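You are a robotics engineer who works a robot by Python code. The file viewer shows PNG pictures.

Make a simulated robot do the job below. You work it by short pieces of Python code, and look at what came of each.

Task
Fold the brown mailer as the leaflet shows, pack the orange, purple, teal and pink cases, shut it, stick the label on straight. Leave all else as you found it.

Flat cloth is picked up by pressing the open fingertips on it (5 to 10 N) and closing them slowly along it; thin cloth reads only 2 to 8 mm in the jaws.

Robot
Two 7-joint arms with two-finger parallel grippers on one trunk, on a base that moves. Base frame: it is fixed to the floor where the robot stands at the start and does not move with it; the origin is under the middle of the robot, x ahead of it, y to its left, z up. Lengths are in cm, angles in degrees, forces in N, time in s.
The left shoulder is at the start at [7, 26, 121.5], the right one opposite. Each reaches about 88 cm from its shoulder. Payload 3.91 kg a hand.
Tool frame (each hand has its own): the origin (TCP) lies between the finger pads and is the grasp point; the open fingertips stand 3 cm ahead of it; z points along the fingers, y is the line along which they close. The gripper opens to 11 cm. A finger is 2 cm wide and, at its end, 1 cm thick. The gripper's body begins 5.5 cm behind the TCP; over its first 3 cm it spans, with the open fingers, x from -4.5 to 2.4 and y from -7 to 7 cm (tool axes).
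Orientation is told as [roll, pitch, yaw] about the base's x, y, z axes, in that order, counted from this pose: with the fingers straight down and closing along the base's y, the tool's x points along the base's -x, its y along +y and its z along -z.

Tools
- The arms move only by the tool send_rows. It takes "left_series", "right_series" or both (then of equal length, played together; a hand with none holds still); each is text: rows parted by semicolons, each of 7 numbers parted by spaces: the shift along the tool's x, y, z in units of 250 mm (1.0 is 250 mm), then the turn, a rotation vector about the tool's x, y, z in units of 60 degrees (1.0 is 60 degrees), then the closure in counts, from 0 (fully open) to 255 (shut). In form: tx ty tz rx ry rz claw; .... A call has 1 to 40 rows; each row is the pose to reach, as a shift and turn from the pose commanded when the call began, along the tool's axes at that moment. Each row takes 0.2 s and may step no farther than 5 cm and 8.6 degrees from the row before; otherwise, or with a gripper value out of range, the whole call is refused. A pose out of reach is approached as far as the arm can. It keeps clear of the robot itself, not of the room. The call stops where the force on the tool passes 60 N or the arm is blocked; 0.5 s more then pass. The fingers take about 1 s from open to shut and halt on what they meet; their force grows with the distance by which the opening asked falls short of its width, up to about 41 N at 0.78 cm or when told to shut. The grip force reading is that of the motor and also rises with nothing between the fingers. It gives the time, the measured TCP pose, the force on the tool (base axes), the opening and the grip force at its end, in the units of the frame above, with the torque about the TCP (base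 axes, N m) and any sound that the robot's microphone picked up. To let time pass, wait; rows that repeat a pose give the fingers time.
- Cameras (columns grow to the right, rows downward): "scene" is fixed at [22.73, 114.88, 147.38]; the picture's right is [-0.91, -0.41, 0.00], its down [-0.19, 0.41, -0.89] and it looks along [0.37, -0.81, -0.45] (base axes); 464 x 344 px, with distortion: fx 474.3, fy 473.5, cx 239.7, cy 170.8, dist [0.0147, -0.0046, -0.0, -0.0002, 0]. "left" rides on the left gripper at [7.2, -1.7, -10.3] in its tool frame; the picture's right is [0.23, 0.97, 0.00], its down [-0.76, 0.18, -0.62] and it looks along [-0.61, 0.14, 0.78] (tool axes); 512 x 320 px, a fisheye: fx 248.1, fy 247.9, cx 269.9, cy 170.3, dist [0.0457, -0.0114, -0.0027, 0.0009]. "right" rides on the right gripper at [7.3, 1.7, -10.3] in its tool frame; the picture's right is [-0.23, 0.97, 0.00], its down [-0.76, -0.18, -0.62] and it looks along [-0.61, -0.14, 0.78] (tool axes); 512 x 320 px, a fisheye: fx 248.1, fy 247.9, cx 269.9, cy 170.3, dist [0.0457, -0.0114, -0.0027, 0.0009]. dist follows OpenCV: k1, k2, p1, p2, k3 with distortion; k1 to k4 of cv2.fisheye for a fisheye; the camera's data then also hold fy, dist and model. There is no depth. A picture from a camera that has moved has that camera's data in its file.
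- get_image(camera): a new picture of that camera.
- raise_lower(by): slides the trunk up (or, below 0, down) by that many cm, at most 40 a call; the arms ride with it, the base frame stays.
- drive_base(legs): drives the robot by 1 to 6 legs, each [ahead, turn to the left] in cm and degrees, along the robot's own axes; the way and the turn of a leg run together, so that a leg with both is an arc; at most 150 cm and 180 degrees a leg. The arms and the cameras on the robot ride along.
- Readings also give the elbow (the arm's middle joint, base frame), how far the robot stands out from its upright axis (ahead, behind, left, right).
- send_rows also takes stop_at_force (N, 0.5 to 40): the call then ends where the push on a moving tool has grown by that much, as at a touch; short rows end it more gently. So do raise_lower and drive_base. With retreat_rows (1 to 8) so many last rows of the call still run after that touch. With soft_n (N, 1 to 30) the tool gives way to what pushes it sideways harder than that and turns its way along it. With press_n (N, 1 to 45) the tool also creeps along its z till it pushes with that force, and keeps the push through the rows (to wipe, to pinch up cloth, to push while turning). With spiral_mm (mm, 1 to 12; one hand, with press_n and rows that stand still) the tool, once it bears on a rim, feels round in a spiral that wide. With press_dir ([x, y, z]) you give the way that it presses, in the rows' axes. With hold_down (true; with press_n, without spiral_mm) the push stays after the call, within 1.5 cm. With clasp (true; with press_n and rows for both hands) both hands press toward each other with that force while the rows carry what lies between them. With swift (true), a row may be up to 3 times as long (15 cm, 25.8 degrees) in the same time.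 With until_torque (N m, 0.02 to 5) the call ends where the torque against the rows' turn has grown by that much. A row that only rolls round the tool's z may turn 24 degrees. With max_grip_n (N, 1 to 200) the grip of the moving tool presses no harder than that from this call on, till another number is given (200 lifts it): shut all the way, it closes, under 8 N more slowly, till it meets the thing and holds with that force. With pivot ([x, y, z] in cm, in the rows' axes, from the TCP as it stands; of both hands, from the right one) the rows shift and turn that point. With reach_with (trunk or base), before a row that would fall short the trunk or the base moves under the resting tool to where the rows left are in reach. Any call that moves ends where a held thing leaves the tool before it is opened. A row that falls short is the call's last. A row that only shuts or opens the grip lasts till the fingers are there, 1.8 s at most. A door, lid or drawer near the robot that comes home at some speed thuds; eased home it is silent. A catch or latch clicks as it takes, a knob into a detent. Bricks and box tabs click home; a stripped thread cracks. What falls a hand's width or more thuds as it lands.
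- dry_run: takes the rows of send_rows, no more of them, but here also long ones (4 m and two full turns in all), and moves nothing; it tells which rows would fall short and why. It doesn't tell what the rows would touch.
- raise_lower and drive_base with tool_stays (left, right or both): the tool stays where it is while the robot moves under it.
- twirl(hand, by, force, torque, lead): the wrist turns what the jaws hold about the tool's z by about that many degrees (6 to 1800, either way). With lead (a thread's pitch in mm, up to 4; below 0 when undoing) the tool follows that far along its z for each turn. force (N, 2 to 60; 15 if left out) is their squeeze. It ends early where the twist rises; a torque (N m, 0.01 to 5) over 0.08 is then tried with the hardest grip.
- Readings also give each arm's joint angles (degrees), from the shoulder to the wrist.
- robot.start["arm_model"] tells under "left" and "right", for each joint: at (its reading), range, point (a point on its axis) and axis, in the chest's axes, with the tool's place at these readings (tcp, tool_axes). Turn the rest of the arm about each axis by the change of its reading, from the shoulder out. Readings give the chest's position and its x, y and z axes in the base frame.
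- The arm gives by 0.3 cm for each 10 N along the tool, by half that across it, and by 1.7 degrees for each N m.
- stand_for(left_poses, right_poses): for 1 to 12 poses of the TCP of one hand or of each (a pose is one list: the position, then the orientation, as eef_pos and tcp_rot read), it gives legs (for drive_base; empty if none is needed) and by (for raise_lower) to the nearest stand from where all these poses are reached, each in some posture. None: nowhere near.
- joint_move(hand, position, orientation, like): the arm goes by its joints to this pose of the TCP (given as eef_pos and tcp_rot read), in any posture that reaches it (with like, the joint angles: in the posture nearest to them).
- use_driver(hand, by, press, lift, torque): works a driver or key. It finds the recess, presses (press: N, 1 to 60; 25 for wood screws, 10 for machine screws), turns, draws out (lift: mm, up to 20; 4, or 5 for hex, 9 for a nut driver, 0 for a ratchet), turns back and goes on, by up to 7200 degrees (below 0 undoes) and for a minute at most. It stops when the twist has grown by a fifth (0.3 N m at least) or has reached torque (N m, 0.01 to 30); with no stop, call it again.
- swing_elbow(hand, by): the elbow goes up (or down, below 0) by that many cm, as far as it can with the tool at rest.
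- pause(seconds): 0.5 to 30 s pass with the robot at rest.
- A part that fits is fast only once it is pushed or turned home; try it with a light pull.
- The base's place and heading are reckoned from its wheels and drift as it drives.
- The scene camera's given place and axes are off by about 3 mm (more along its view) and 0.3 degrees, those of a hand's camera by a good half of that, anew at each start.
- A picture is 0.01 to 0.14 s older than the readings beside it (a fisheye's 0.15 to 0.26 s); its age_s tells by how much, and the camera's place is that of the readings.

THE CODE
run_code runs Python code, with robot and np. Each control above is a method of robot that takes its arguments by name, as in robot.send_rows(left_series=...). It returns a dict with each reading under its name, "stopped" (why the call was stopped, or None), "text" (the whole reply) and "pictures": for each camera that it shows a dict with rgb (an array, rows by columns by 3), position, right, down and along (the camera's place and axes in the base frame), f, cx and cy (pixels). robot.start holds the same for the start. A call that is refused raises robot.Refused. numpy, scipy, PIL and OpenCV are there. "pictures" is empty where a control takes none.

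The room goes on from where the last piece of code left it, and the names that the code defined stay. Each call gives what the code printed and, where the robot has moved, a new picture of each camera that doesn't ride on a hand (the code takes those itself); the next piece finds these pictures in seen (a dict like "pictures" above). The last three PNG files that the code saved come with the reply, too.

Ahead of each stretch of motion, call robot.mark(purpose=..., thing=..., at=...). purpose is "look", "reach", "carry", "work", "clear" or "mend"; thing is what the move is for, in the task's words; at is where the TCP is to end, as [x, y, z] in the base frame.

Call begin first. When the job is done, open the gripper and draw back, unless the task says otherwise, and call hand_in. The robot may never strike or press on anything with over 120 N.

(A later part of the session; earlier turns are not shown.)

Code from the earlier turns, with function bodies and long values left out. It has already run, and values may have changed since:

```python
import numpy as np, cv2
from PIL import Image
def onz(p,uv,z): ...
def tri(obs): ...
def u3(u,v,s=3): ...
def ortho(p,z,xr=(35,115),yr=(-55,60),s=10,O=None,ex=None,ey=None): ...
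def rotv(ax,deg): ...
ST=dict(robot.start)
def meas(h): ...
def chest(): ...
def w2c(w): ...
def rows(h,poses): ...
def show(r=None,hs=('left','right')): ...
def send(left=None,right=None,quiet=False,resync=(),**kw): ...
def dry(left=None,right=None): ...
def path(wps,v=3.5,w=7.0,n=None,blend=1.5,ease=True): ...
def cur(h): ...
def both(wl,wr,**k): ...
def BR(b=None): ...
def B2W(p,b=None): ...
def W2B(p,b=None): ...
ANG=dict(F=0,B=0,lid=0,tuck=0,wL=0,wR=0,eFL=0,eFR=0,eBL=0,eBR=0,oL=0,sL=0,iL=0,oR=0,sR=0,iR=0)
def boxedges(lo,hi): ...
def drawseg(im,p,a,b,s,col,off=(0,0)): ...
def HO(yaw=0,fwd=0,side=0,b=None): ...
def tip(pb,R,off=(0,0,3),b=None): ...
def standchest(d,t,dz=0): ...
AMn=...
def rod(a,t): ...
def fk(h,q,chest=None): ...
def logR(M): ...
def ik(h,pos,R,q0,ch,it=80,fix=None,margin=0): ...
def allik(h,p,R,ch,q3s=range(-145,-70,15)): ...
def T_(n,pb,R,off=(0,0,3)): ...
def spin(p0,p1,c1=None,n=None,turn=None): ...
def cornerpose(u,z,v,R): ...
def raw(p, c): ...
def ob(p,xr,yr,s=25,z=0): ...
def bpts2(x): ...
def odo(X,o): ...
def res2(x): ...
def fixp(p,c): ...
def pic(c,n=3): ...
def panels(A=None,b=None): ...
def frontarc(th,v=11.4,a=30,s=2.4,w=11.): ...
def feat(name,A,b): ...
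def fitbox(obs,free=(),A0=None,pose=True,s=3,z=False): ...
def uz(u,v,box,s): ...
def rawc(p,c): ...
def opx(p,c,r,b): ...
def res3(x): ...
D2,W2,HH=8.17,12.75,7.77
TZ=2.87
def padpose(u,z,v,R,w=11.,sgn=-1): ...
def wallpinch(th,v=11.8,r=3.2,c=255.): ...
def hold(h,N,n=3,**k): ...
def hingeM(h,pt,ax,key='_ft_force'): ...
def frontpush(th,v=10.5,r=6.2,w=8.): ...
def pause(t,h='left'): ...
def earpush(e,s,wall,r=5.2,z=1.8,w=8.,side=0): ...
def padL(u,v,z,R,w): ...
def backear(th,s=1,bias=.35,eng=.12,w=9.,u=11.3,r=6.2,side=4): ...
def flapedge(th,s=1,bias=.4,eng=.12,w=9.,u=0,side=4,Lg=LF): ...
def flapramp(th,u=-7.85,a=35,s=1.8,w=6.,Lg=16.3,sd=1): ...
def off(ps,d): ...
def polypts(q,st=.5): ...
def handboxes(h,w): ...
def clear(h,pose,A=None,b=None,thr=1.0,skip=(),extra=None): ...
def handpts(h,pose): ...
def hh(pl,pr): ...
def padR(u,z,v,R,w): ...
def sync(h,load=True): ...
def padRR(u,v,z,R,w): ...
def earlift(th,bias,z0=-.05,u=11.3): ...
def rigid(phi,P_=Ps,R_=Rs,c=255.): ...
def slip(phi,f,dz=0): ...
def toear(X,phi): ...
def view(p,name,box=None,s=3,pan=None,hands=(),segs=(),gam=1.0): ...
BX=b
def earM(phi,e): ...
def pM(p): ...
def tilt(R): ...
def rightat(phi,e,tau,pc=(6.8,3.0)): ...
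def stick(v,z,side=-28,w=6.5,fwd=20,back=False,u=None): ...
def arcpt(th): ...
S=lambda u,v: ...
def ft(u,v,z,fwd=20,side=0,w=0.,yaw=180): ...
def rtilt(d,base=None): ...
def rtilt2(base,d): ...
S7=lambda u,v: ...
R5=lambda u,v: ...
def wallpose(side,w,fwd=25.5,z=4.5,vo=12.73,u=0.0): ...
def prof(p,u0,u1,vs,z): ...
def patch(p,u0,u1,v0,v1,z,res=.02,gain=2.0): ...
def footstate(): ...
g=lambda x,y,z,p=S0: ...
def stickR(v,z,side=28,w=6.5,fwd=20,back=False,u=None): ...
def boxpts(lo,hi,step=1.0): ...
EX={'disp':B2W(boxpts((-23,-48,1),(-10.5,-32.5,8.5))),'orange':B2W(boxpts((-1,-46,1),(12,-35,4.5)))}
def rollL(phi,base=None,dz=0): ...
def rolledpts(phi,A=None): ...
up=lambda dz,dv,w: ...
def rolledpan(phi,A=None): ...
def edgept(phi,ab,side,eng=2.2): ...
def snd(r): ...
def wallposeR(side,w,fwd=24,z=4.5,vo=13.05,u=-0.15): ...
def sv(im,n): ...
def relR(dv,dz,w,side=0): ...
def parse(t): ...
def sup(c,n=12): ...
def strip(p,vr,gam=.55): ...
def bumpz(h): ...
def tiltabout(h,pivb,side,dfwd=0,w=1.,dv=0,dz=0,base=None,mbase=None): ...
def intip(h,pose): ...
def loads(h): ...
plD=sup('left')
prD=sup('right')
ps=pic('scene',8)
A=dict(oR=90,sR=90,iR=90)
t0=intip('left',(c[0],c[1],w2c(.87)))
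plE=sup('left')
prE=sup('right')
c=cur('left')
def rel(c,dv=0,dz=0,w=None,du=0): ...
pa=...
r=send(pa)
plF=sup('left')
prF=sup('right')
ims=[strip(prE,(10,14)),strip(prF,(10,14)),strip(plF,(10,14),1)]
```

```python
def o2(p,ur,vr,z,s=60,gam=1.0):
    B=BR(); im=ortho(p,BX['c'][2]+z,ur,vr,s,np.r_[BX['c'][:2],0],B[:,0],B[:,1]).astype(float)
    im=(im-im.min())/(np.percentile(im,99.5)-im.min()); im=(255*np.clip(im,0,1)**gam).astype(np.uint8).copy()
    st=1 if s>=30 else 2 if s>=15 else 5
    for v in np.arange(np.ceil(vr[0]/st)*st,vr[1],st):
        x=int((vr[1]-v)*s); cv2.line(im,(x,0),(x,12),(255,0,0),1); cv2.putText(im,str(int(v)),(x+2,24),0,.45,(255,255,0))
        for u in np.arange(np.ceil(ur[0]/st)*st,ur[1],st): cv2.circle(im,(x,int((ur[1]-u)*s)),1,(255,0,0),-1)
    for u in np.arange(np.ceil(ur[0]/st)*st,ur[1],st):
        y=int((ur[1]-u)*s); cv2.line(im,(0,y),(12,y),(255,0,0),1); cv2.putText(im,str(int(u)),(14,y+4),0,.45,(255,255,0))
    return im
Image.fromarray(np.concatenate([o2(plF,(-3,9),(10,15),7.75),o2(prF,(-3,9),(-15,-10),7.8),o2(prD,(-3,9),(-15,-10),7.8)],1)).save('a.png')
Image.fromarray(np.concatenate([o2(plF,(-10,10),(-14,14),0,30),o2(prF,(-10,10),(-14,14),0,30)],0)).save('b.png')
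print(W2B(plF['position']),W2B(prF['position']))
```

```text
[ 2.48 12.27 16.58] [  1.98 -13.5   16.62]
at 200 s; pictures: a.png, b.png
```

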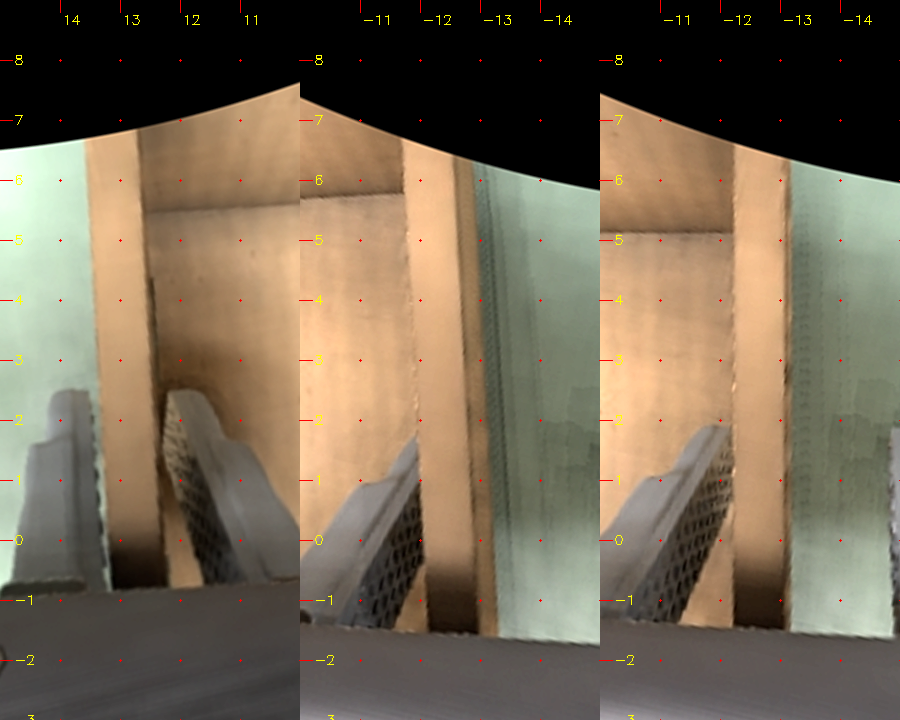

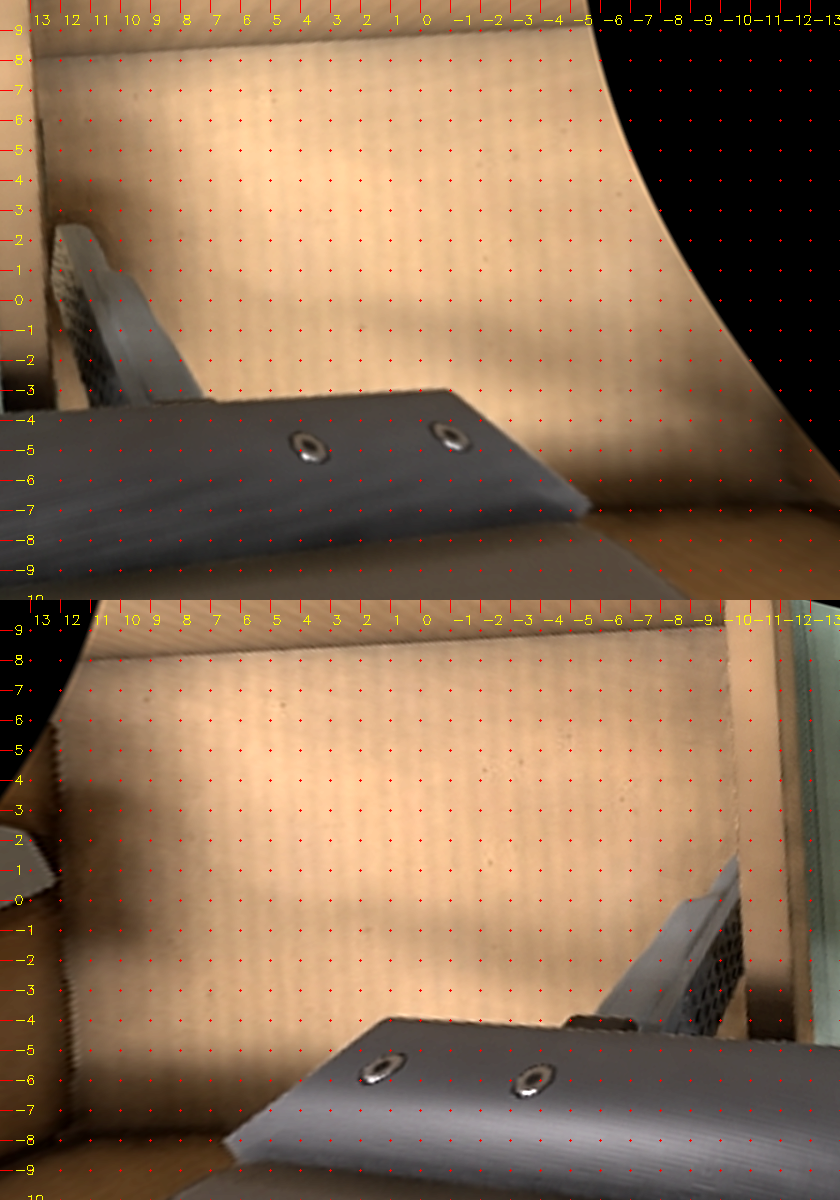

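```python
BX['c']=B2W([.55,.12,0]); BX['yaw']=BX['yaw']+3.3; print(BX)
sync('right'); c=cur('right'); print(W2B(c[0]),tilt(c[1]))
def tp(sg,z,w,side=10,fwd=26.5,v=12.62,u=.2): return (B2W([u,sg*v,z]),HO(180,fwd,sg*side),w2c(w))
pa=[tp(-1,4.45,3.7,9,24.5,12.85,-.7),tp(-1,4.45,3.1,10,25.5,12.7,0),tp(-1,4.3,2.5,10.3,26.5,12.62),tp(-1,4.05,2.15,10.5,27.3),tp(-1,3.8,1.85,10.7,28),tp(-1,3.55,1.85,10.8,28.5),tp(-1,3.3,1.85,10.9,29),tp(-1,3.1,1.85,11,29.3),tp(-1,3.05,1.85,11,29.3),tp(-1,3.05,1.85,11,29.3)]
dry(None,pa)
robot.mark(purpose='work',thing='right inner wall of the brown mailer',at=pa[-1][0].round(1).tolist())
r=send(None,pa); snd(r); print(W2B(meas('right')[0]),tilt(meas('right')[1]),'top',bumpz('right')); loads('right'); show(None,['left'])
plG=sup('left'); prG=sup('right')
Image.fromarray(np.concatenate([o2(plG,(-8.5,8.5),(10,15),0),o2(prG,(-8.5,8.5),(10,15),0,gam=.55),o2(plG,(-8.5,8.5),(-15,-10),0,gam=1.3),o2(prG,(-8.5,8.5),(-15,-10),0)],1)).save('a.png')
```

```text
{'c': array([61.63, 15.52, 86.44]), 'yaw': np.float64(22.731956840132835)}
[ -1.67 -13.44   4.18] (np.float64(23.09544610697768), np.float64(-9.566739703730372))
every row is in reach
t 201.9 stopped: None
right pos [66.41, 4.11, 90.63] rot [11.7, 27.7, -151.4] F [0.3, 3.1, 23.6] T [-0.05, 1.21, -0.02] w 1.93 g 5.7 q [99.7, 10.3, -120.0, 108.0, -69.8, -27.6, -2.0]
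SOUND: []
[ -0.   -12.37   4.19] (np.float64(28.642205082573867), np.float64(-10.148155407257136)) top 7.59
  F [ 1.5  2.7 23.6] tip [  1.35 -11.87   1.53] tip push 7.2 contact u -4.6
t 201.9 stopped: None
left pos [57.26, 27.31, 90.33] rot [-11.3, 24.5, -165.8] F [2.8, -1.3, 25.9] T [-0.8, 1.61, 0.18] w 2.02 g 2.3 q [102.5, 3.4, -124.0, 107.9, -70.9, -19.3, 14.5]
at 202 s; pictures: scene, a.png
```

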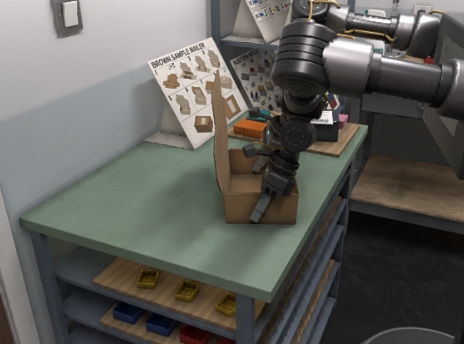

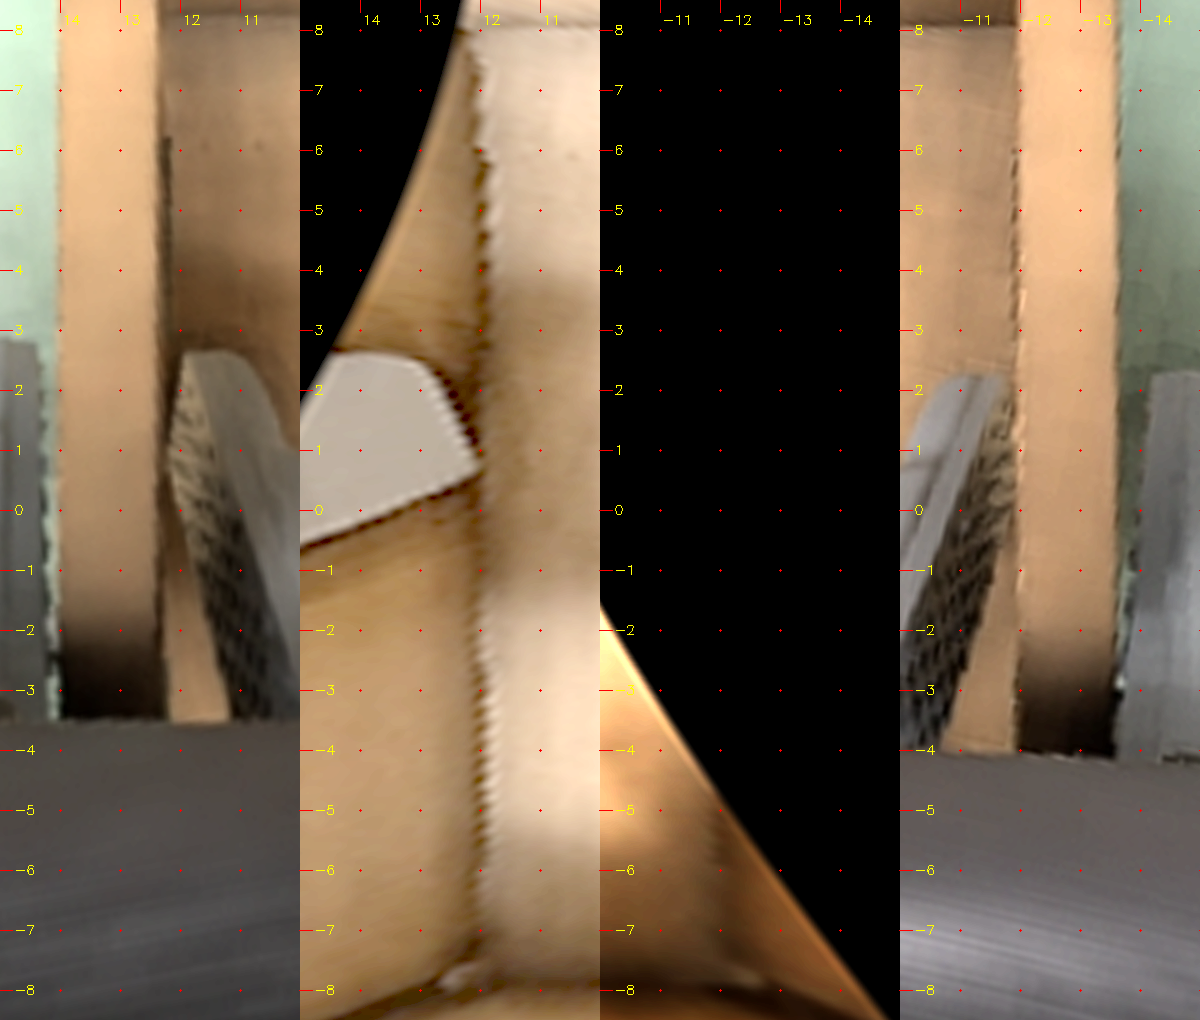

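```python
cl=cur('left'); cr=cur('right')
PL=[rel(cl,0,-.1,1.65),rel(cl,0,-.25,1.65),rel(cl,0,-.4,1.65)]+[rel(cl,0,-.45,1.65)]*3
PR=[rel(cr,0,-.15,1.4),rel(cr,0,-.35,1.4),rel(cr,0,-.55,1.4)]+[rel(cr,0,-.65,1.4)]*3
r=send(PL,PR); snd(r)
for h in ('left','right'): print(W2B(meas(h)[0]),tilt(meas(h)[1]),'top',bumpz(h)); loads(h)
plH=sup('left'); prH=sup('right')
Image.fromarray(np.concatenate([o2(plH,(-8.5,8.5),(10,15),0),o2(prH,(-8.5,8.5),(10,15),0,gam=.55),o2(plH,(-8.5,8.5),(-15,-10),0,gam=1.3),o2(prH,(-8.5,8.5),(-15,-10),0)],1)).save('a.png')
```

```text
t 203.2 stopped: None
left pos [57.27, 27.29, 90.34] rot [-10.6, 24.8, -165.1] F [6.3, 3.4, 37.0] T [-1.24, 1.66, 0.52] w 1.86 g 13.0 q [102.2, 3.9, -123.8, 107.5, -70.5, -19.5, 14.2]
right pos [66.4, 4.11, 90.58] rot [10.6, 27.5, -152.3] F [-1.3, 0.3, 40.8] T [0.37, 1.55, -0.17] w 1.81 g 19.0 q [99.3, 11.1, -119.6, 107.5, -68.8, -27.2, -3.0]
SOUND: []
[ 0.53 12.54  3.9 ] (np.float64(25.912678275532333), np.float64(8.040936484352622)) top 7.56
  F [ 7.1  0.7 37. ] tip [ 1.72 11.99  1.18] tip push 4.6 contact u -4.1
[ -0.01 -12.37   4.14] (np.float64(28.23057628820644), np.float64(-9.375520744953826)) top 7.58
  F [-1.1  0.8 40.8] tip [  1.33 -11.89   1.49] tip push 13.4 contact u -3.3
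at 203 s; pictures: scene, a.png
```

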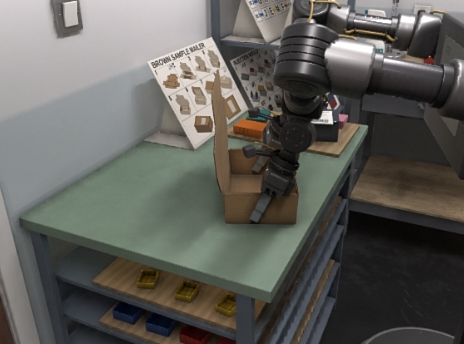

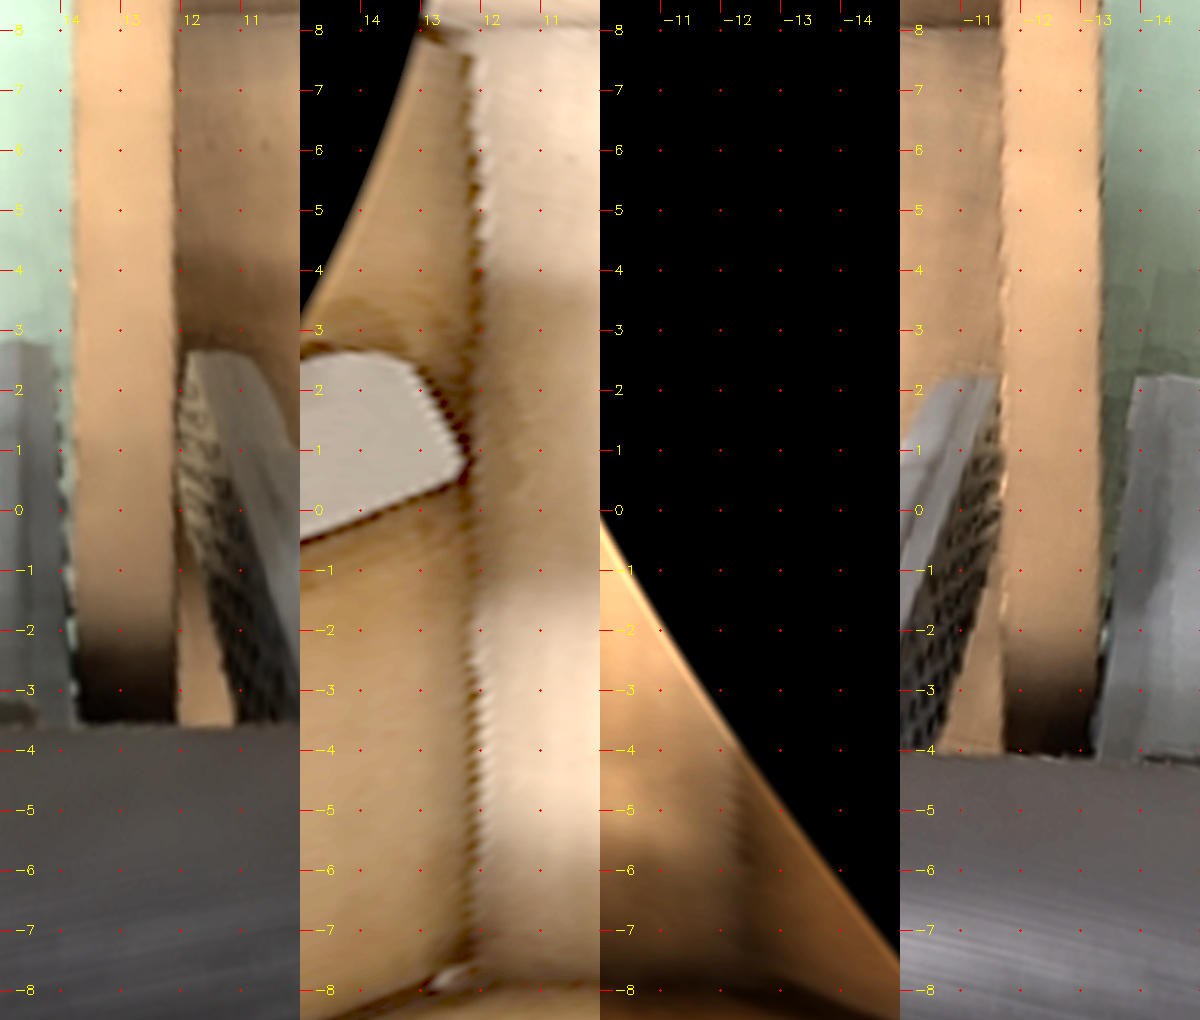

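```python
cl=cur('left'); cr=cur('right')
def outpath(c,sg):
    c1=(c[0],c[1],w2c(3.6))
    e=(B2W([-.6,sg*12.6,10.5]),HO(180,25,-sg*6),w2c(4.2))
    mid=(B2W([0.1,sg*12.6,5.2]),HO(180,26,sg*7),w2c(3.9))
    return [rel(c,0,.15,3.6),rel(c,0,.5,3.6)]+path([rel(c,0,.5,3.6),mid,e],n=6,blend=.5)
PL=outpath(cl,1); PR=outpath(cr,-1)
for q in PL: print(W2B(q[0]).round(1),clear('left',q,thr=.5,skip=('oL','sL','iL','eFL','eBL','base')))
dry(PL,PR)
robot.mark(purpose='clear',thing='inner walls of the brown mailer',at=PR[-1][0].round(1).tolist())
r=send(PL,PR); snd(r)
plI=sup('left'); prI=sup('right'); ps=pic('scene',6)
Image.fromarray(np.concatenate([o2(plI,(-8.5,8.5),(10,15),0),o2(prI,(-8.5,8.5),(10,15),0,gam=.55),o2(plI,(-8.5,8.5),(-15,-10),0,gam=1.),o2(prI,(-8.5,8.5),(-15,-10),0)],1)).save('a.png')
view(plI,'b.png',s=3); view(prI,'c.png',s=3);
```

```text
[ 0.7 12.8  2.6] ['bump/F:0.2']
[ 0.7 12.8  2.9] ['bump/F:0.3']
[ 0.4 12.7  3.8] []
[ 0.1 12.6  5.3] []
[-0.1 12.6  7. ] []
[-0.4 12.6  8.7] []
[-0.5 12.6  9.9] []
[-0.6 12.6 10.5] []
every row is in reach
t 206.5 stopped: None
left pos [56.24, 26.9, 97.07] rot [6.3, 24.5, -154.5] F [-0.4, 0.6, 0.8] T [0.01, 0.01, 0.01] w 4.12 g 0.0 q [109.2, 15.5, -116.9, 120.1, -65.2, -19.4, 20.1]
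right pos [66.0, 3.79, 97.0] rot [-6.5, 24.8, -160.0] F [0.0, -0.2, 0.7] T [0.01, -0.04, -0.01] w 4.2 g 0.1 q [104.8, 24.0, -112.2, 115.2, -61.0, -18.6, -6.9]
SOUND: []
at 207 s; pictures: scene, a.png, b.png, c.png
```

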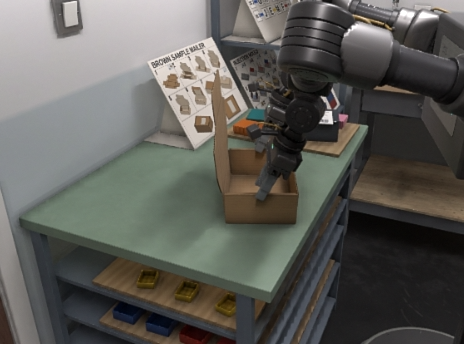

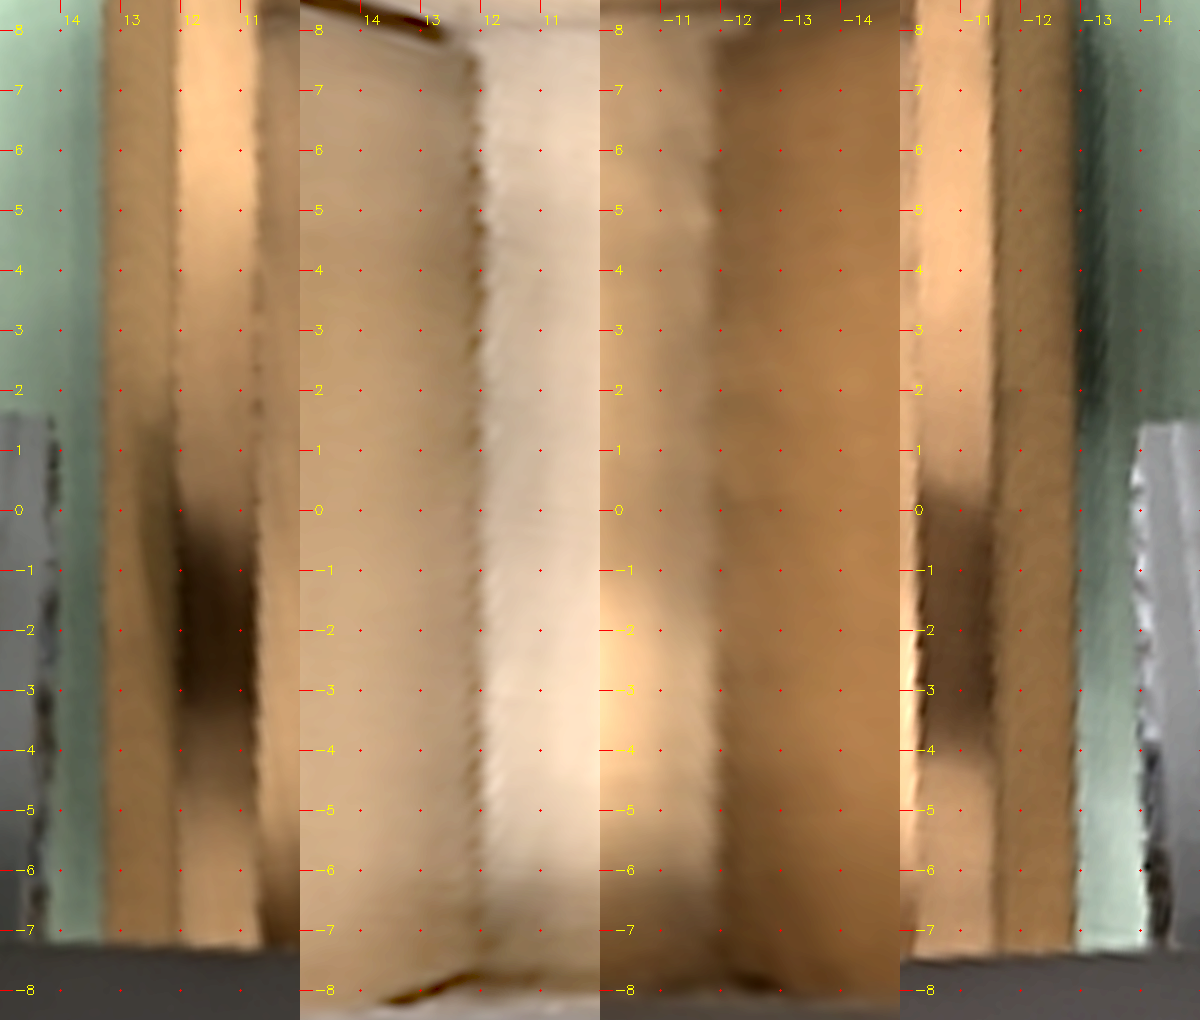

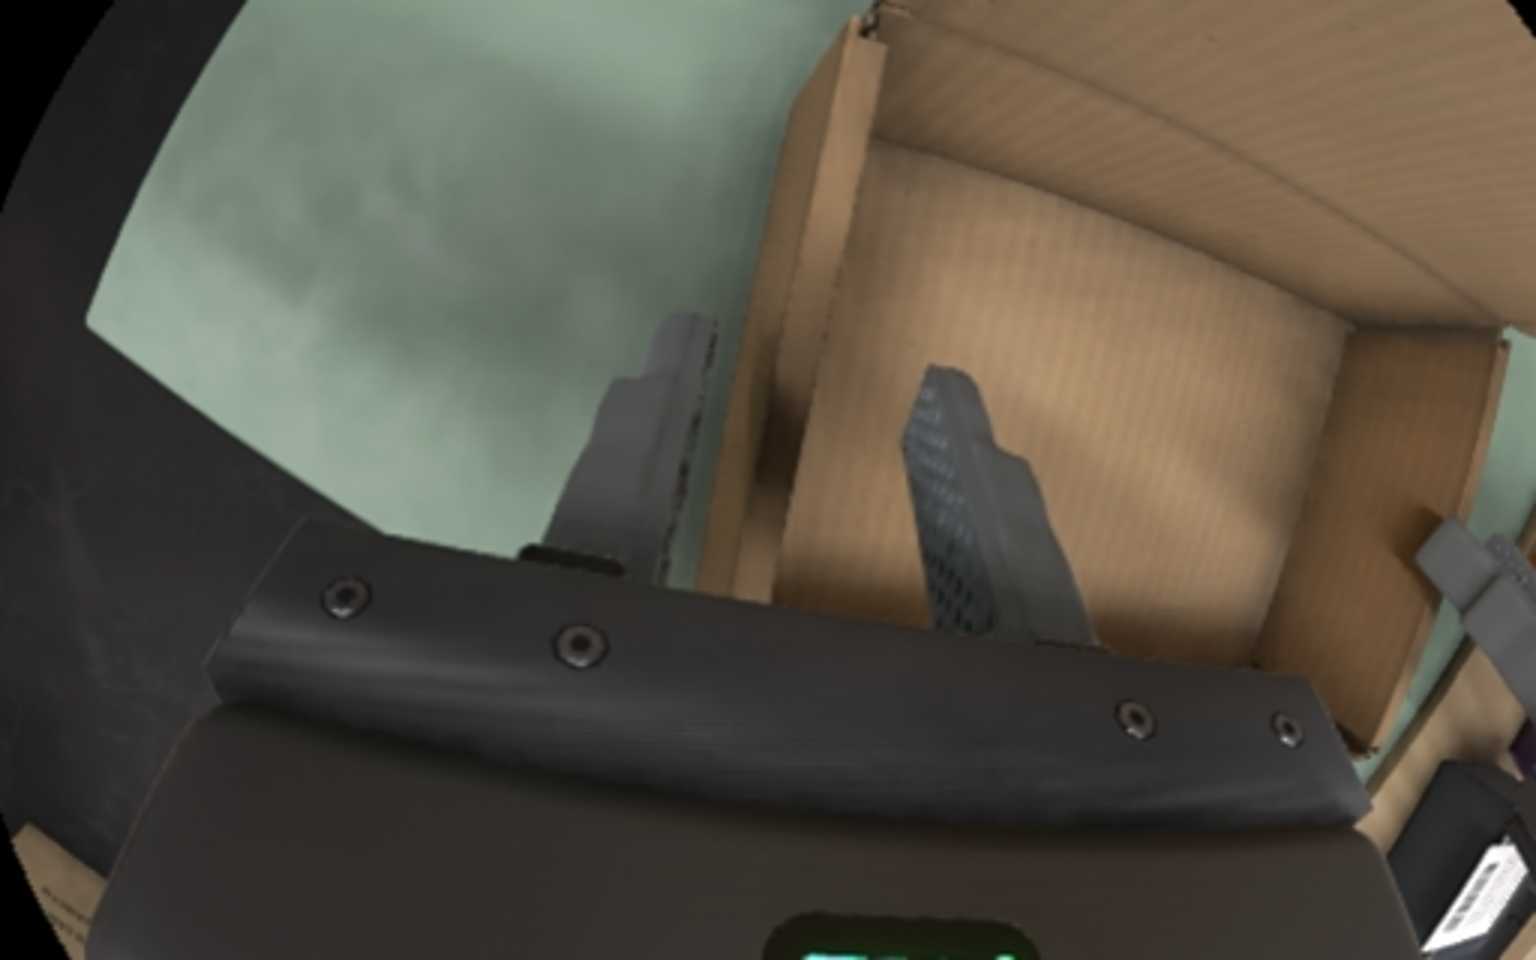

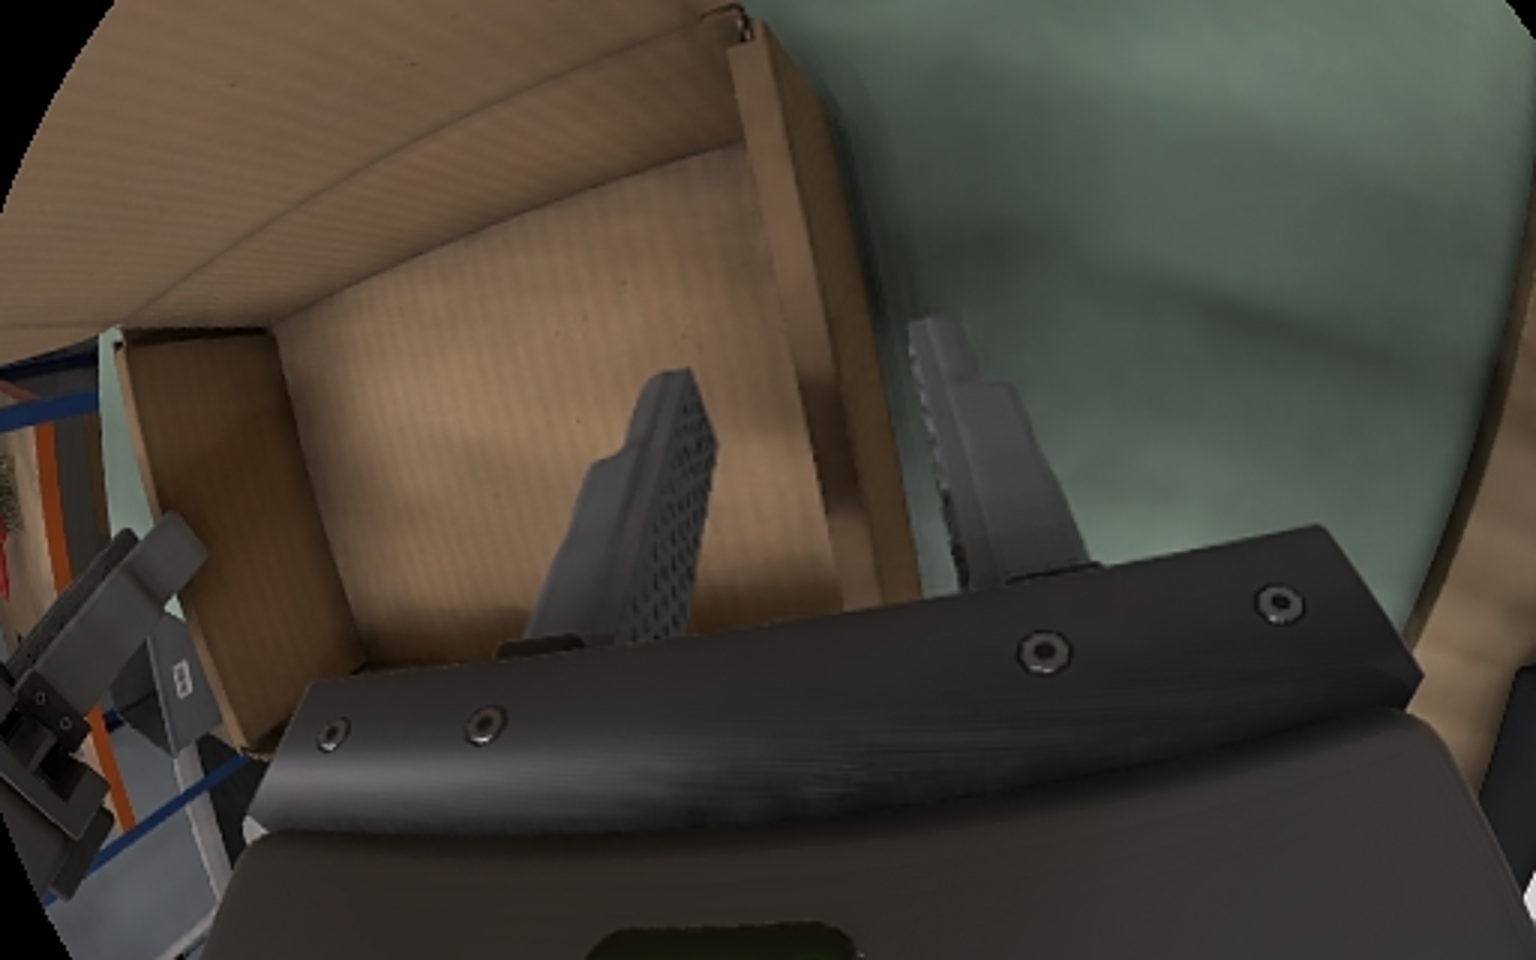

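```python
U=lambda x,y: np.array(u3(x,y))
for n,a,b in (('L strip back inner',(886,42),(122,347)),('R strip back inner',(1497,345),(730,45))):
    X,e=tri([(plI,U(*a)),(prI,U(*b))]); print(n,W2B(X).round(2),e)
z0=BX['c'][2]
for n,p,a in (('BR',plI,(1353,327)),('FR',plI,(1255,665)),('BL',prI,(272,328)),('FL',prI,(365,662)),('backline',plI,(880,140)),('backline',prI,(742,141)),('backline',plI,(1150,225)),('backline',prI,(500,215))): print(n,W2B(onz(p,U(*a),z0)).round(2))
for n,p,a in (('R strip front inner',plI,(1365,752)),('L strip front inner',prI,(245,752))): print(n,W2B(onz(p,U(*a),z0+7.7)).round(2))
Image.fromarray(np.concatenate([o2(plI,(4,12),(8,16),7.7,80),o2(prI,(4,12),(-16,-8),7.7,80)],1)).save('a.png')
view(ps,'b.png',(140,30,380,235),5,panels(dict(B=87,lid=-2)));
```

```text
L strip back inner [ 8.09 12.48  7.58] [array([-0.8,  2.3]), array([-0.7, -1.2])]
R strip back inner [  8.13 -12.12   7.57] [array([-0.4,  0.7]), array([-0.4, -1.4])]
BR [  8.17 -12.28   0.  ]
FR [ -7.88 -12.54   0.  ]
BL [ 7.9 12.1  0. ]
FL [-7.68 12.27  0.  ]
backline [ 8.22 10.34  0.  ]
backline [  8.09 -10.14   0.  ]
backline [ 8.49 -0.03  0.  ]
backline [ 8.32 -1.11  0.  ]
R strip front inner [ -8.13 -12.07   7.7 ]
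L strip front inner [-8.16 12.45  7.7 ]
at 207 s; pictures: a.png, b.png
```

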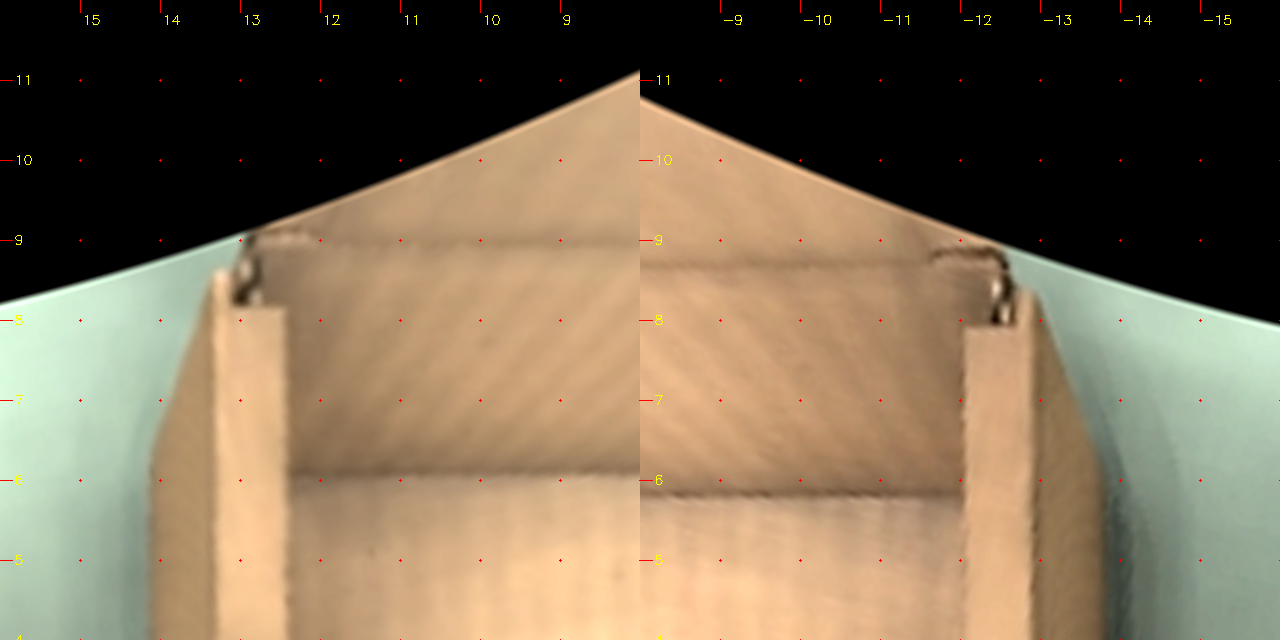

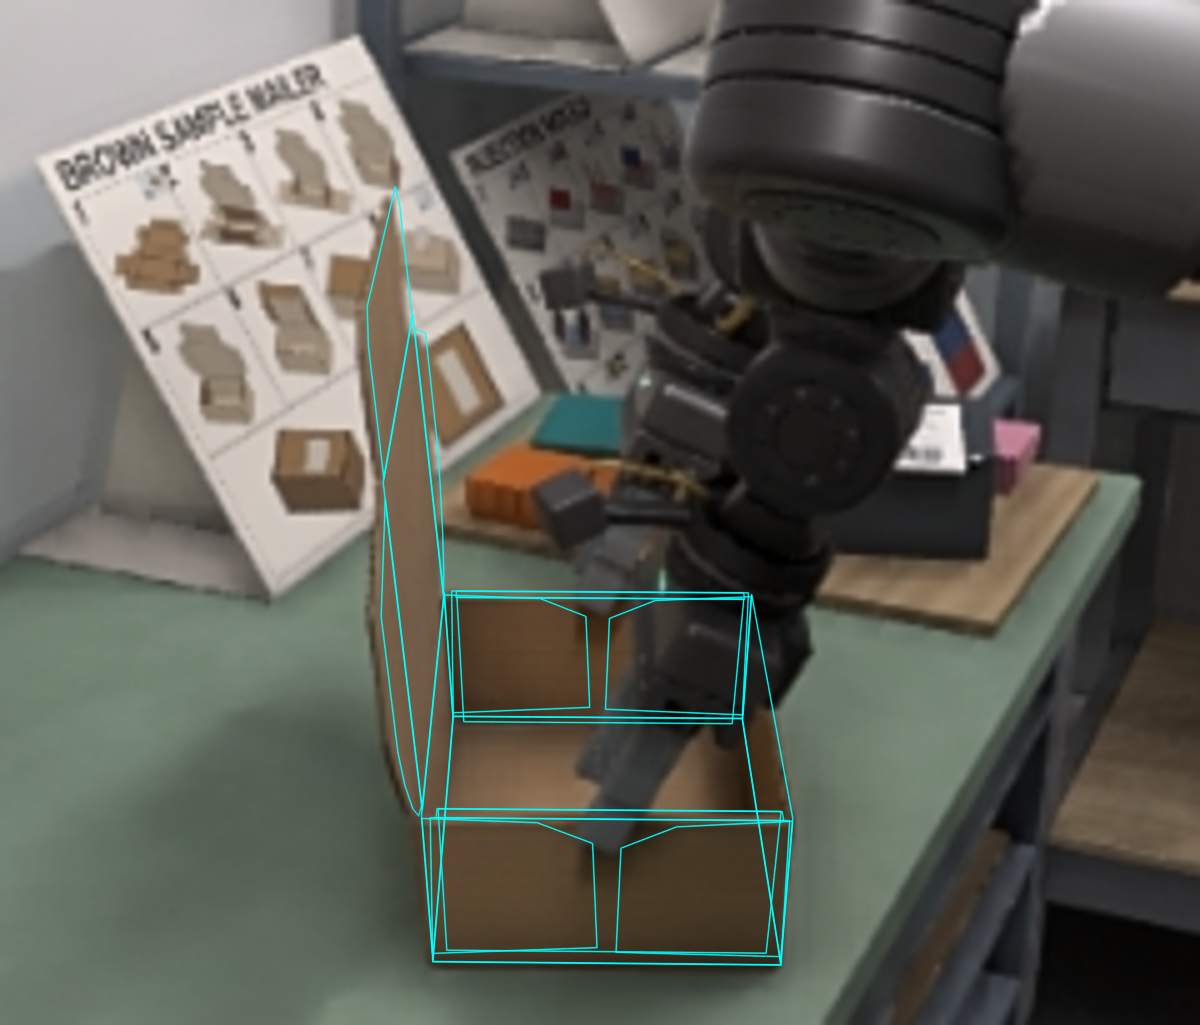

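```python
BX['c']=B2W([.08,.17,0]); ANG.update(B=85.5,lid=-2,F=88.5)
AM=robot.start['arm_model']; print([ (j['range']) for j in AM['left']['joints']] if 'joints' in AM['left'] else AM['left'].keys())
def lidH(B=None):
    B=np.radians(ANG['B'] if B is None else B); return np.array([D2+HH*np.cos(B),0,-.15+HH*np.sin(B)])
def wingpose(sg,phi,th,lam=20,rt=4.6,at=10.9,w=0.,B=None,dn=0):
    f,t,l=np.radians([phi,th,lam]); a=np.array([-np.sin(f),0,np.cos(f)]); d=np.array([-np.cos(f),0,-np.sin(f)]); s=np.array([0,sg,0.])
    e=np.cos(t)*s+np.sin(t)*d; nrm=-np.sin(t)*s+np.cos(t)*d
    tp_=lidH(B)+s*11.87+at*a+rt*e+dn*nrm; z=-(np.cos(l)*a+np.sin(l)*e); x=-np.cos(l)*e+np.sin(l)*a
    R=BR()@np.c_[x,np.cross(z,x),z]; return (B2W(tp_)-R[:,2]*TZ,R,w2c(w))
for sg,h in ((1,'left'),(-1,'right')):
    for phi,th in ((-6.5,0),(-6.5,50),(-6.5,98),(20,98),(40,98),(55,95)):
        q=wingpose(sg,phi,th); print(h,phi,th,W2B(q[0]).round(1),clear(h,q,{'lid':phi+4.5,'wL':th,'wR':th},thr=1.5,skip=('wL','wR')))
```

```text
dict_keys(['at', 'range', 'point', 'axis', 'slides', 'tcp', 'tool_axes'])
left -6.5 0 [10.3 17.5 21.1] []
left -6.5 50 [ 6.1 15.5 21.6] []
left -6.5 98 [ 4.8 11.1 21.7] []
left 20 98 [-1.1 11.1 18.5] []
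left 40 98 [-4.2 11.1 14.5] []
left 55 95 [-5.5 11.4 10.8] ['tip-/oL:1.2', 'tip+/sL:1.4', 'tip-/sL:1.1', 'tip+/iL:1.4', 'tip-/iL:1.2']
right -6.5 0 [ 10.3 -17.5  21.1] []
right -6.5 50 [  6.1 -15.5  21.6] []
right -6.5 98 [  4.8 -11.1  21.7] []
right 20 98 [ -1.1 -11.1  18.5] []
right 40 98 [ -4.2 -11.1  14.5] []
right 55 95 [ -5.5 -11.4  10.8] ['tip+/oR:1.2', 'tip+/sR:1.1', 'tip-/sR:1.4', 'tip+/iR:1.2', 'tip-/iR:1.4']
at 207 s; pictures: none, as the robot has not moved
```

```python
print(AMn['left']['rg'].tolist()); print(AMn['right']['rg'].tolist())
def track(h,poses,q0,ch):
    q=np.array(q0,float); out=[]
    for p,R,c in poses:
        q,e1,e2=ik(h,p,R,q,ch,60); out.append((q.copy(),e1,e2))
    return out
def chs(dz=0,back=0):
    c,C=chest(); return (c+np.array([0,0,dz])-back*C[:,0],C)
def tuckpose(sg,phi,tau,rt=3.6,vt=9.3,w=0.,psi=90,cam=1,B=None,dn=0):
    f=np.radians(phi); t=np.radians(phi+tau); a=np.array([-np.sin(f),0,np.cos(f)]); e=np.array([-np.sin(t),0,np.cos(t)]); s=np.array([0,sg,0.]); nrm=np.array([-np.cos(t),0,-np.sin(t)])
    tp_=lidH(B)+16.1*a+rt*e+vt*s+dn*nrm; ps_=np.radians(psi); z=-(np.cos(ps_)*e+np.sin(ps_)*s); x=cam*(-np.sin(ps_)*e+np.cos(ps_)*s)
    R=BR()@np.c_[x,np.cross(z,x),z]; return (B2W(tp_)-R[:,2]*TZ,R,w2c(w))
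for dz,back in ((0,0),(10,0),(18,0),(0,8),(10,5)):
  print('--- dz',dz,'back',back)
  for sg,h in ((1,'left'),(-1,'right')):
    seq=[wingpose(sg,f,t) for f,t in ((-6.5,98),(-6.5,50),(-6.5,0),(-6.5,50),(-6.5,98),(20,98),(40,98),(55,95))]
    o=track(h,seq,ST[h+'_joint angles'],chs(dz,back))
    print(h,[(round(e1,1),round(e2,1)) for q,e1,e2 in o[2:]],o[2][0].round(),o[-1][0].round())
```

```text
[[-66.0, 170.0], [-23.0, 147.0], [-147.0, 147.0], [2.0, 144.0], [-84.0, 84.0], [-115.0, 115.0], [-172.0, 172.0]]
[[-66.0, 170.0], [-23.0, 147.0], [-147.0, 147.0], [2.0, 144.0], [-84.0, 84.0], [-115.0, 115.0], [-172.0, 172.0]]
--- dz 0 back 0
left [(np.float64(0.0), np.float64(0.0)), (np.float64(0.0), np.float64(0.0)), (np.float64(0.0), np.float64(0.0)), (np.float64(0.0), np.float64(0.0)), (np.float64(0.7), np.float64(3.8)), (np.float64(3.5), np.float64(18.2))] [ 118.   22. -128.   77.  -49.   45. -107.] [ 115.  -23. -142.  131.  -84.  -41.   84.]
right [(np.float64(0.0), np.float64(0.0)), (np.float64(0.0), np.float64(0.0)), (np.float64(0.0), np.float64(0.0)), (np.float64(0.0), np.float64(0.0)), (np.float64(0.0), np.float64(0.1)), (np.float64(2.9), np.float64(15.2))] [ 115.    9. -137.   55.  -51.   63. -128.] [ 112.  -16. -147.  133.  -84.  -61.   75.]
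--- dz 10 back 0
left [(np.float64(0.0), np.float64(0.0)), (np.float64(0.0), np.float64(0.0)), (np.float64(0.0), np.float64(0.0)), (np.float64(0.0), np.float64(0.0)), (np.float64(1.4), np.float64(7.1)), (np.float64(3.6), np.float64(21.4))] [ 109.   22. -131.   78.  -41.   37. -106.] [  99.  -23. -147.  117.  -84.  -46.   79.]
right [(np.float64(0.0), np.float64(0.0)), (np.float64(0.0), np.float64(0.0)), (np.float64(0.0), np.float64(0.0)), (np.float64(0.0), np.float64(0.0)), (np.float64(0.8), np.float64(4.1)), (np.float64(0.0), np.float64(0.0))] [ 105.   11. -136.   57.  -44.   54. -125.] [  63.   22. -107.  119.  -71. -110.   -3.]
--- dz 18 back 0
left [(np.float64(0.0), np.float64(0.0)), (np.float64(0.0), np.float64(0.0)), (np.float64(0.0), np.float64(0.0)), (np.float64(0.0), np.float64(0.0)), (np.float64(1.6), np.float64(8.9)), (np.float64(4.4), np.float64(22.8))] [ 102.   20. -135.   75.  -33.   34. -105.] [  85.  -23. -147.  100.  -84.  -47.   70.]
right [(np.float64(0.0), np.float64(0.0)), (np.float64(0.0), np.float64(0.0)), (np.float64(0.0), np.float64(0.0)), (np.float64(0.0), np.float64(0.0)), (np.float64(0.0), np.float64(0.0)), (np.float64(0.0), np.float64(0.0))] [  97.    9. -140.   53.  -36.   51. -123.] [  59.   13. -118.  102.  -82. -112.   22.]
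--- dz 0 back 8
left [(np.float64(0.0), np.float64(0.0)), (np.float64(0.0), np.float64(0.0)), (np.float64(0.0), np.float64(0.0)), (np.float64(0.0), np.float64(0.0)), (np.float64(0.0), np.float64(0.0)), (np.float64(1.6), np.float64(9.6))] [ 113.    8. -144.   48.  -39.   66. -109.] [ 111.  -23. -147.  117.  -84.  -44.   77.]
right [(np.float64(3.0), np.float64(6.9)), (np.float64(0.0), np.float64(0.0)), (np.float64(0.0), np.float64(0.0)), (np.float64(0.0), np.float64(0.0)), (np.float64(0.0), np.float64(0.0)), (np.float64(1.1), np.float64(5.0))] [ 106.    0. -147.   27.  -37.   81. -122.] [ 105.   -7. -147.  118.  -84.  -73.   62.]
--- dz 10 back 5
left [(np.float64(0.0), np.float64(0.0)), (np.float64(0.0), np.float64(0.0)), (np.float64(0.0), np.float64(0.0)), (np.float64(0.0), np.float64(0.0)), (np.float64(0.3), np.float64(1.6)), (np.float64(2.9), np.float64(16.6))] [ 107.   14. -138.   62.  -37.   49. -108.] [  97.  -23. -147.  108.  -84.  -45.   73.]
right [(np.float64(0.6), np.float64(1.3)), (np.float64(0.0), np.float64(0.0)), (np.float64(0.0), np.float64(0.0)), (np.float64(0.0), np.float64(0.0)), (np.float64(0.0), np.float64(0.0)), (np.float64(0.0), np.float64(0.0))] [  96.   -2. -147.   23.  -50.   75. -136.] [  70.   17. -113.  110.  -81. -103.   15.]
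at 207 s; pictures: none, as the robot has not moved
```

```python
def scan(seqf,grid_):
  for dz,back in grid_:
    s=''
    for sg,h in ((1,'left'),(-1,'right')):
        o=track(h,seqf(sg),ST[h+'_joint angles'],chs(dz,back))
        s+=f'  {h} '+' '.join('%.0f'%e2 if e1>.15 or e2>.5 else '.' for q,e1,e2 in o)+' '+str(o[-1][0].round().astype(int).tolist())
    print(dz,back,s)
seqf=lambda sg:[wingpose(sg,f,t,l) for f,t,l in ((-6.5,98,20),(-6.5,50,20),(-6.5,0,20),(-6.5,50,20),(-6.5,98,20),(15,98,14),(30,98,10),(40,97,8),(48,96,8),(55,95,8))]
scan(seqf,[(dz,b) for dz in (-15,-8,0,8) for b in (0,5,10)])
for l in (5,8,12):
    print(l,clear('left',wingpose(1,48,96,l),{'lid':52.5,'wL':96,'wR':96},thr=2,skip=('wL','wR')))
```

```text
-15 0   left . . . . . . . . . . [140, -20, -125, 144, -84, -25, 84]  right . . 3 . . . . . . 1 [132, -1, -125, 144, -84, -43, 60]
-15 5   left . . 1 . . . . . . . [134, -11, -126, 134, -84, -29, 68]  right . . 8 . . . . . . . [126, 9, -120, 135, -81, -46, 40]
-15 10   left . . 7 . . . . . . . [128, -3, -123, 123, -84, -34, 52]  right . 1 9 2 9 19 30 39 48 56 [102, -5, -147, 2, 84, 115, 86]
-8 0   left . . . . . . . . . 4 [129, -23, -132, 141, -84, -31, 87]  right . . . . . . . . . 1 [126, -23, -147, 144, -84, -56, 88]
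-8 5   left . . . . . . . . . . [126, -21, -137, 132, -84, -36, 80]  right . . 5 . . . . . . . [118, 1, -131, 133, -84, -56, 53]
-8 10   left . . 3 . . . . . . . [120, -10, -132, 122, -84, -40, 61]  right . . 12 . . . . . . . [104, 18, -109, 122, -81, -58, 16]
0 0   left . . . . . . . . 2 9 [116, -23, -139, 134, -84, -39, 85]  right . . . . . . . . . 5 [113, -17, -147, 136, -84, -59, 78]
0 5   left . . . . . . . . . 3 [113, -23, -147, 126, -84, -46, 84]  right . . 3 . . . . . . . [110, -11, -146, 127, -84, -64, 68]
0 10   left . . . . . . . . . . [110, -16, -142, 116, -84, -46, 69]  right . . 10 . . . . . . . [102, 14, -125, 118, -63, -67, 12]
8 0   left . . . . . . . . 4 11 [102, -23, -147, 124, -84, -46, 83]  right . . . . . . . . 1 7 [98, -9, -147, 125, -84, -70, 65]
8 5   left . . . . . . . . . 6 [101, -23, -147, 115, -84, -45, 77]  right . . 1 . . . . . . . [72, 21, -101, 117, -84, -86, 7]
8 10   left . . . . . . . . . . [97, -17, -147, 106, -84, -52, 68]  right . . 8 . 3 19 31 37 42 46 [80, -23, -110, 2, -69, -14, -49]
5 ['flange/tuck:1.9', 'cam/tuck:1.8']
8 ['cam/tuck:1.9']
12 []
at 207 s; pictures: none, as the robot has not moved
```

```python
WB={'c':np.zeros(3),'yaw':0.}
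def WO(yaw=180,fwd=0,side=0,az=0): return HO(yaw,fwd,side,{'c':np.zeros(3),'yaw':az})
def back(q,d,w=None): return (q[0]-q[1][:,2]*d,q[1],q[2] if w is None else w2c(w))
preL=back(wingpose(1,-6.5,0,20),5.2,3.5)
wl=[cur('left'),(B2W([-1,15.5,17]),HO(170,18,-10),w2c(4)),(B2W([2.5,19,25.5]),HO(130,6,-17),w2c(3.7)),(B2W([7.5,19.5,27]),HO(102,-2,-19),w2c(3.5)),preL]
wr=[cur('right'),(B2W([-1,-15,14]),HO(180,27,4),w2c(5)),(np.array([69.5,-12,104]),WO(180,33,0,8),w2c(7.5)),(np.array([74,-21.5,104]),WO(180,38,0,-4),w2c(9))]
PL,PR=both(wl,wr,v=3.6,w=7.2,blend=1.5)
for a,b_ in zip(PL,PR): print(W2B(a[0]).round(1),clear('left',a,thr=1.8),W2B(b_[0]).round(1),clear('right',b_,thr=1.8,extra=EX))
dry(PL,PR)
```

```text
[-0.8 13.2 12.2] [] [ -0.8 -13.4  11.5] ['tip-/sR:1.3', 'tip-/iR:1.3']
[-0.9 14.7 15.3] [] [ -1.  -14.6  13.1] []
[-0.7 15.8 17.7] [] [ -1.2 -16.3  14.2] []
[-0.1 16.4 19.1] [] [ -1.6 -18.2  14.8] []
[ 0.5 17.  20.6] [] [ -1.9 -20.2  15.4] []
[ 1.1 17.6 22. ] [] [ -2.3 -22.2  15.9] []
[ 1.7 18.2 23.5] [] [ -2.7 -24.3  16.4] []
[ 2.3 18.8 24.9] [] [ -3.  -26.3  16.9] []
[ 3.2 19.1 25.7] [] [ -3.3 -28.3  17.4] []
[ 4.4 19.2 26.1] [] [ -3.4 -30.4  17.5] []
[ 5.6 19.3 26.4] [] [ -3.3 -32.5  17.6] []
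[ 6.8 19.4 26.8] [] [ -3.2 -34.6  17.6] []
[ 8.5 19.4 26.7] [] [ -3.1 -36.8  17.6] []
[10.1 19.3 26.2] [] [ -3.  -38.4  17.6] []
[10.9 19.2 26. ] [] [ -3.  -39.1  17.6] []
every row is in reach
at 207 s; pictures: scene
```

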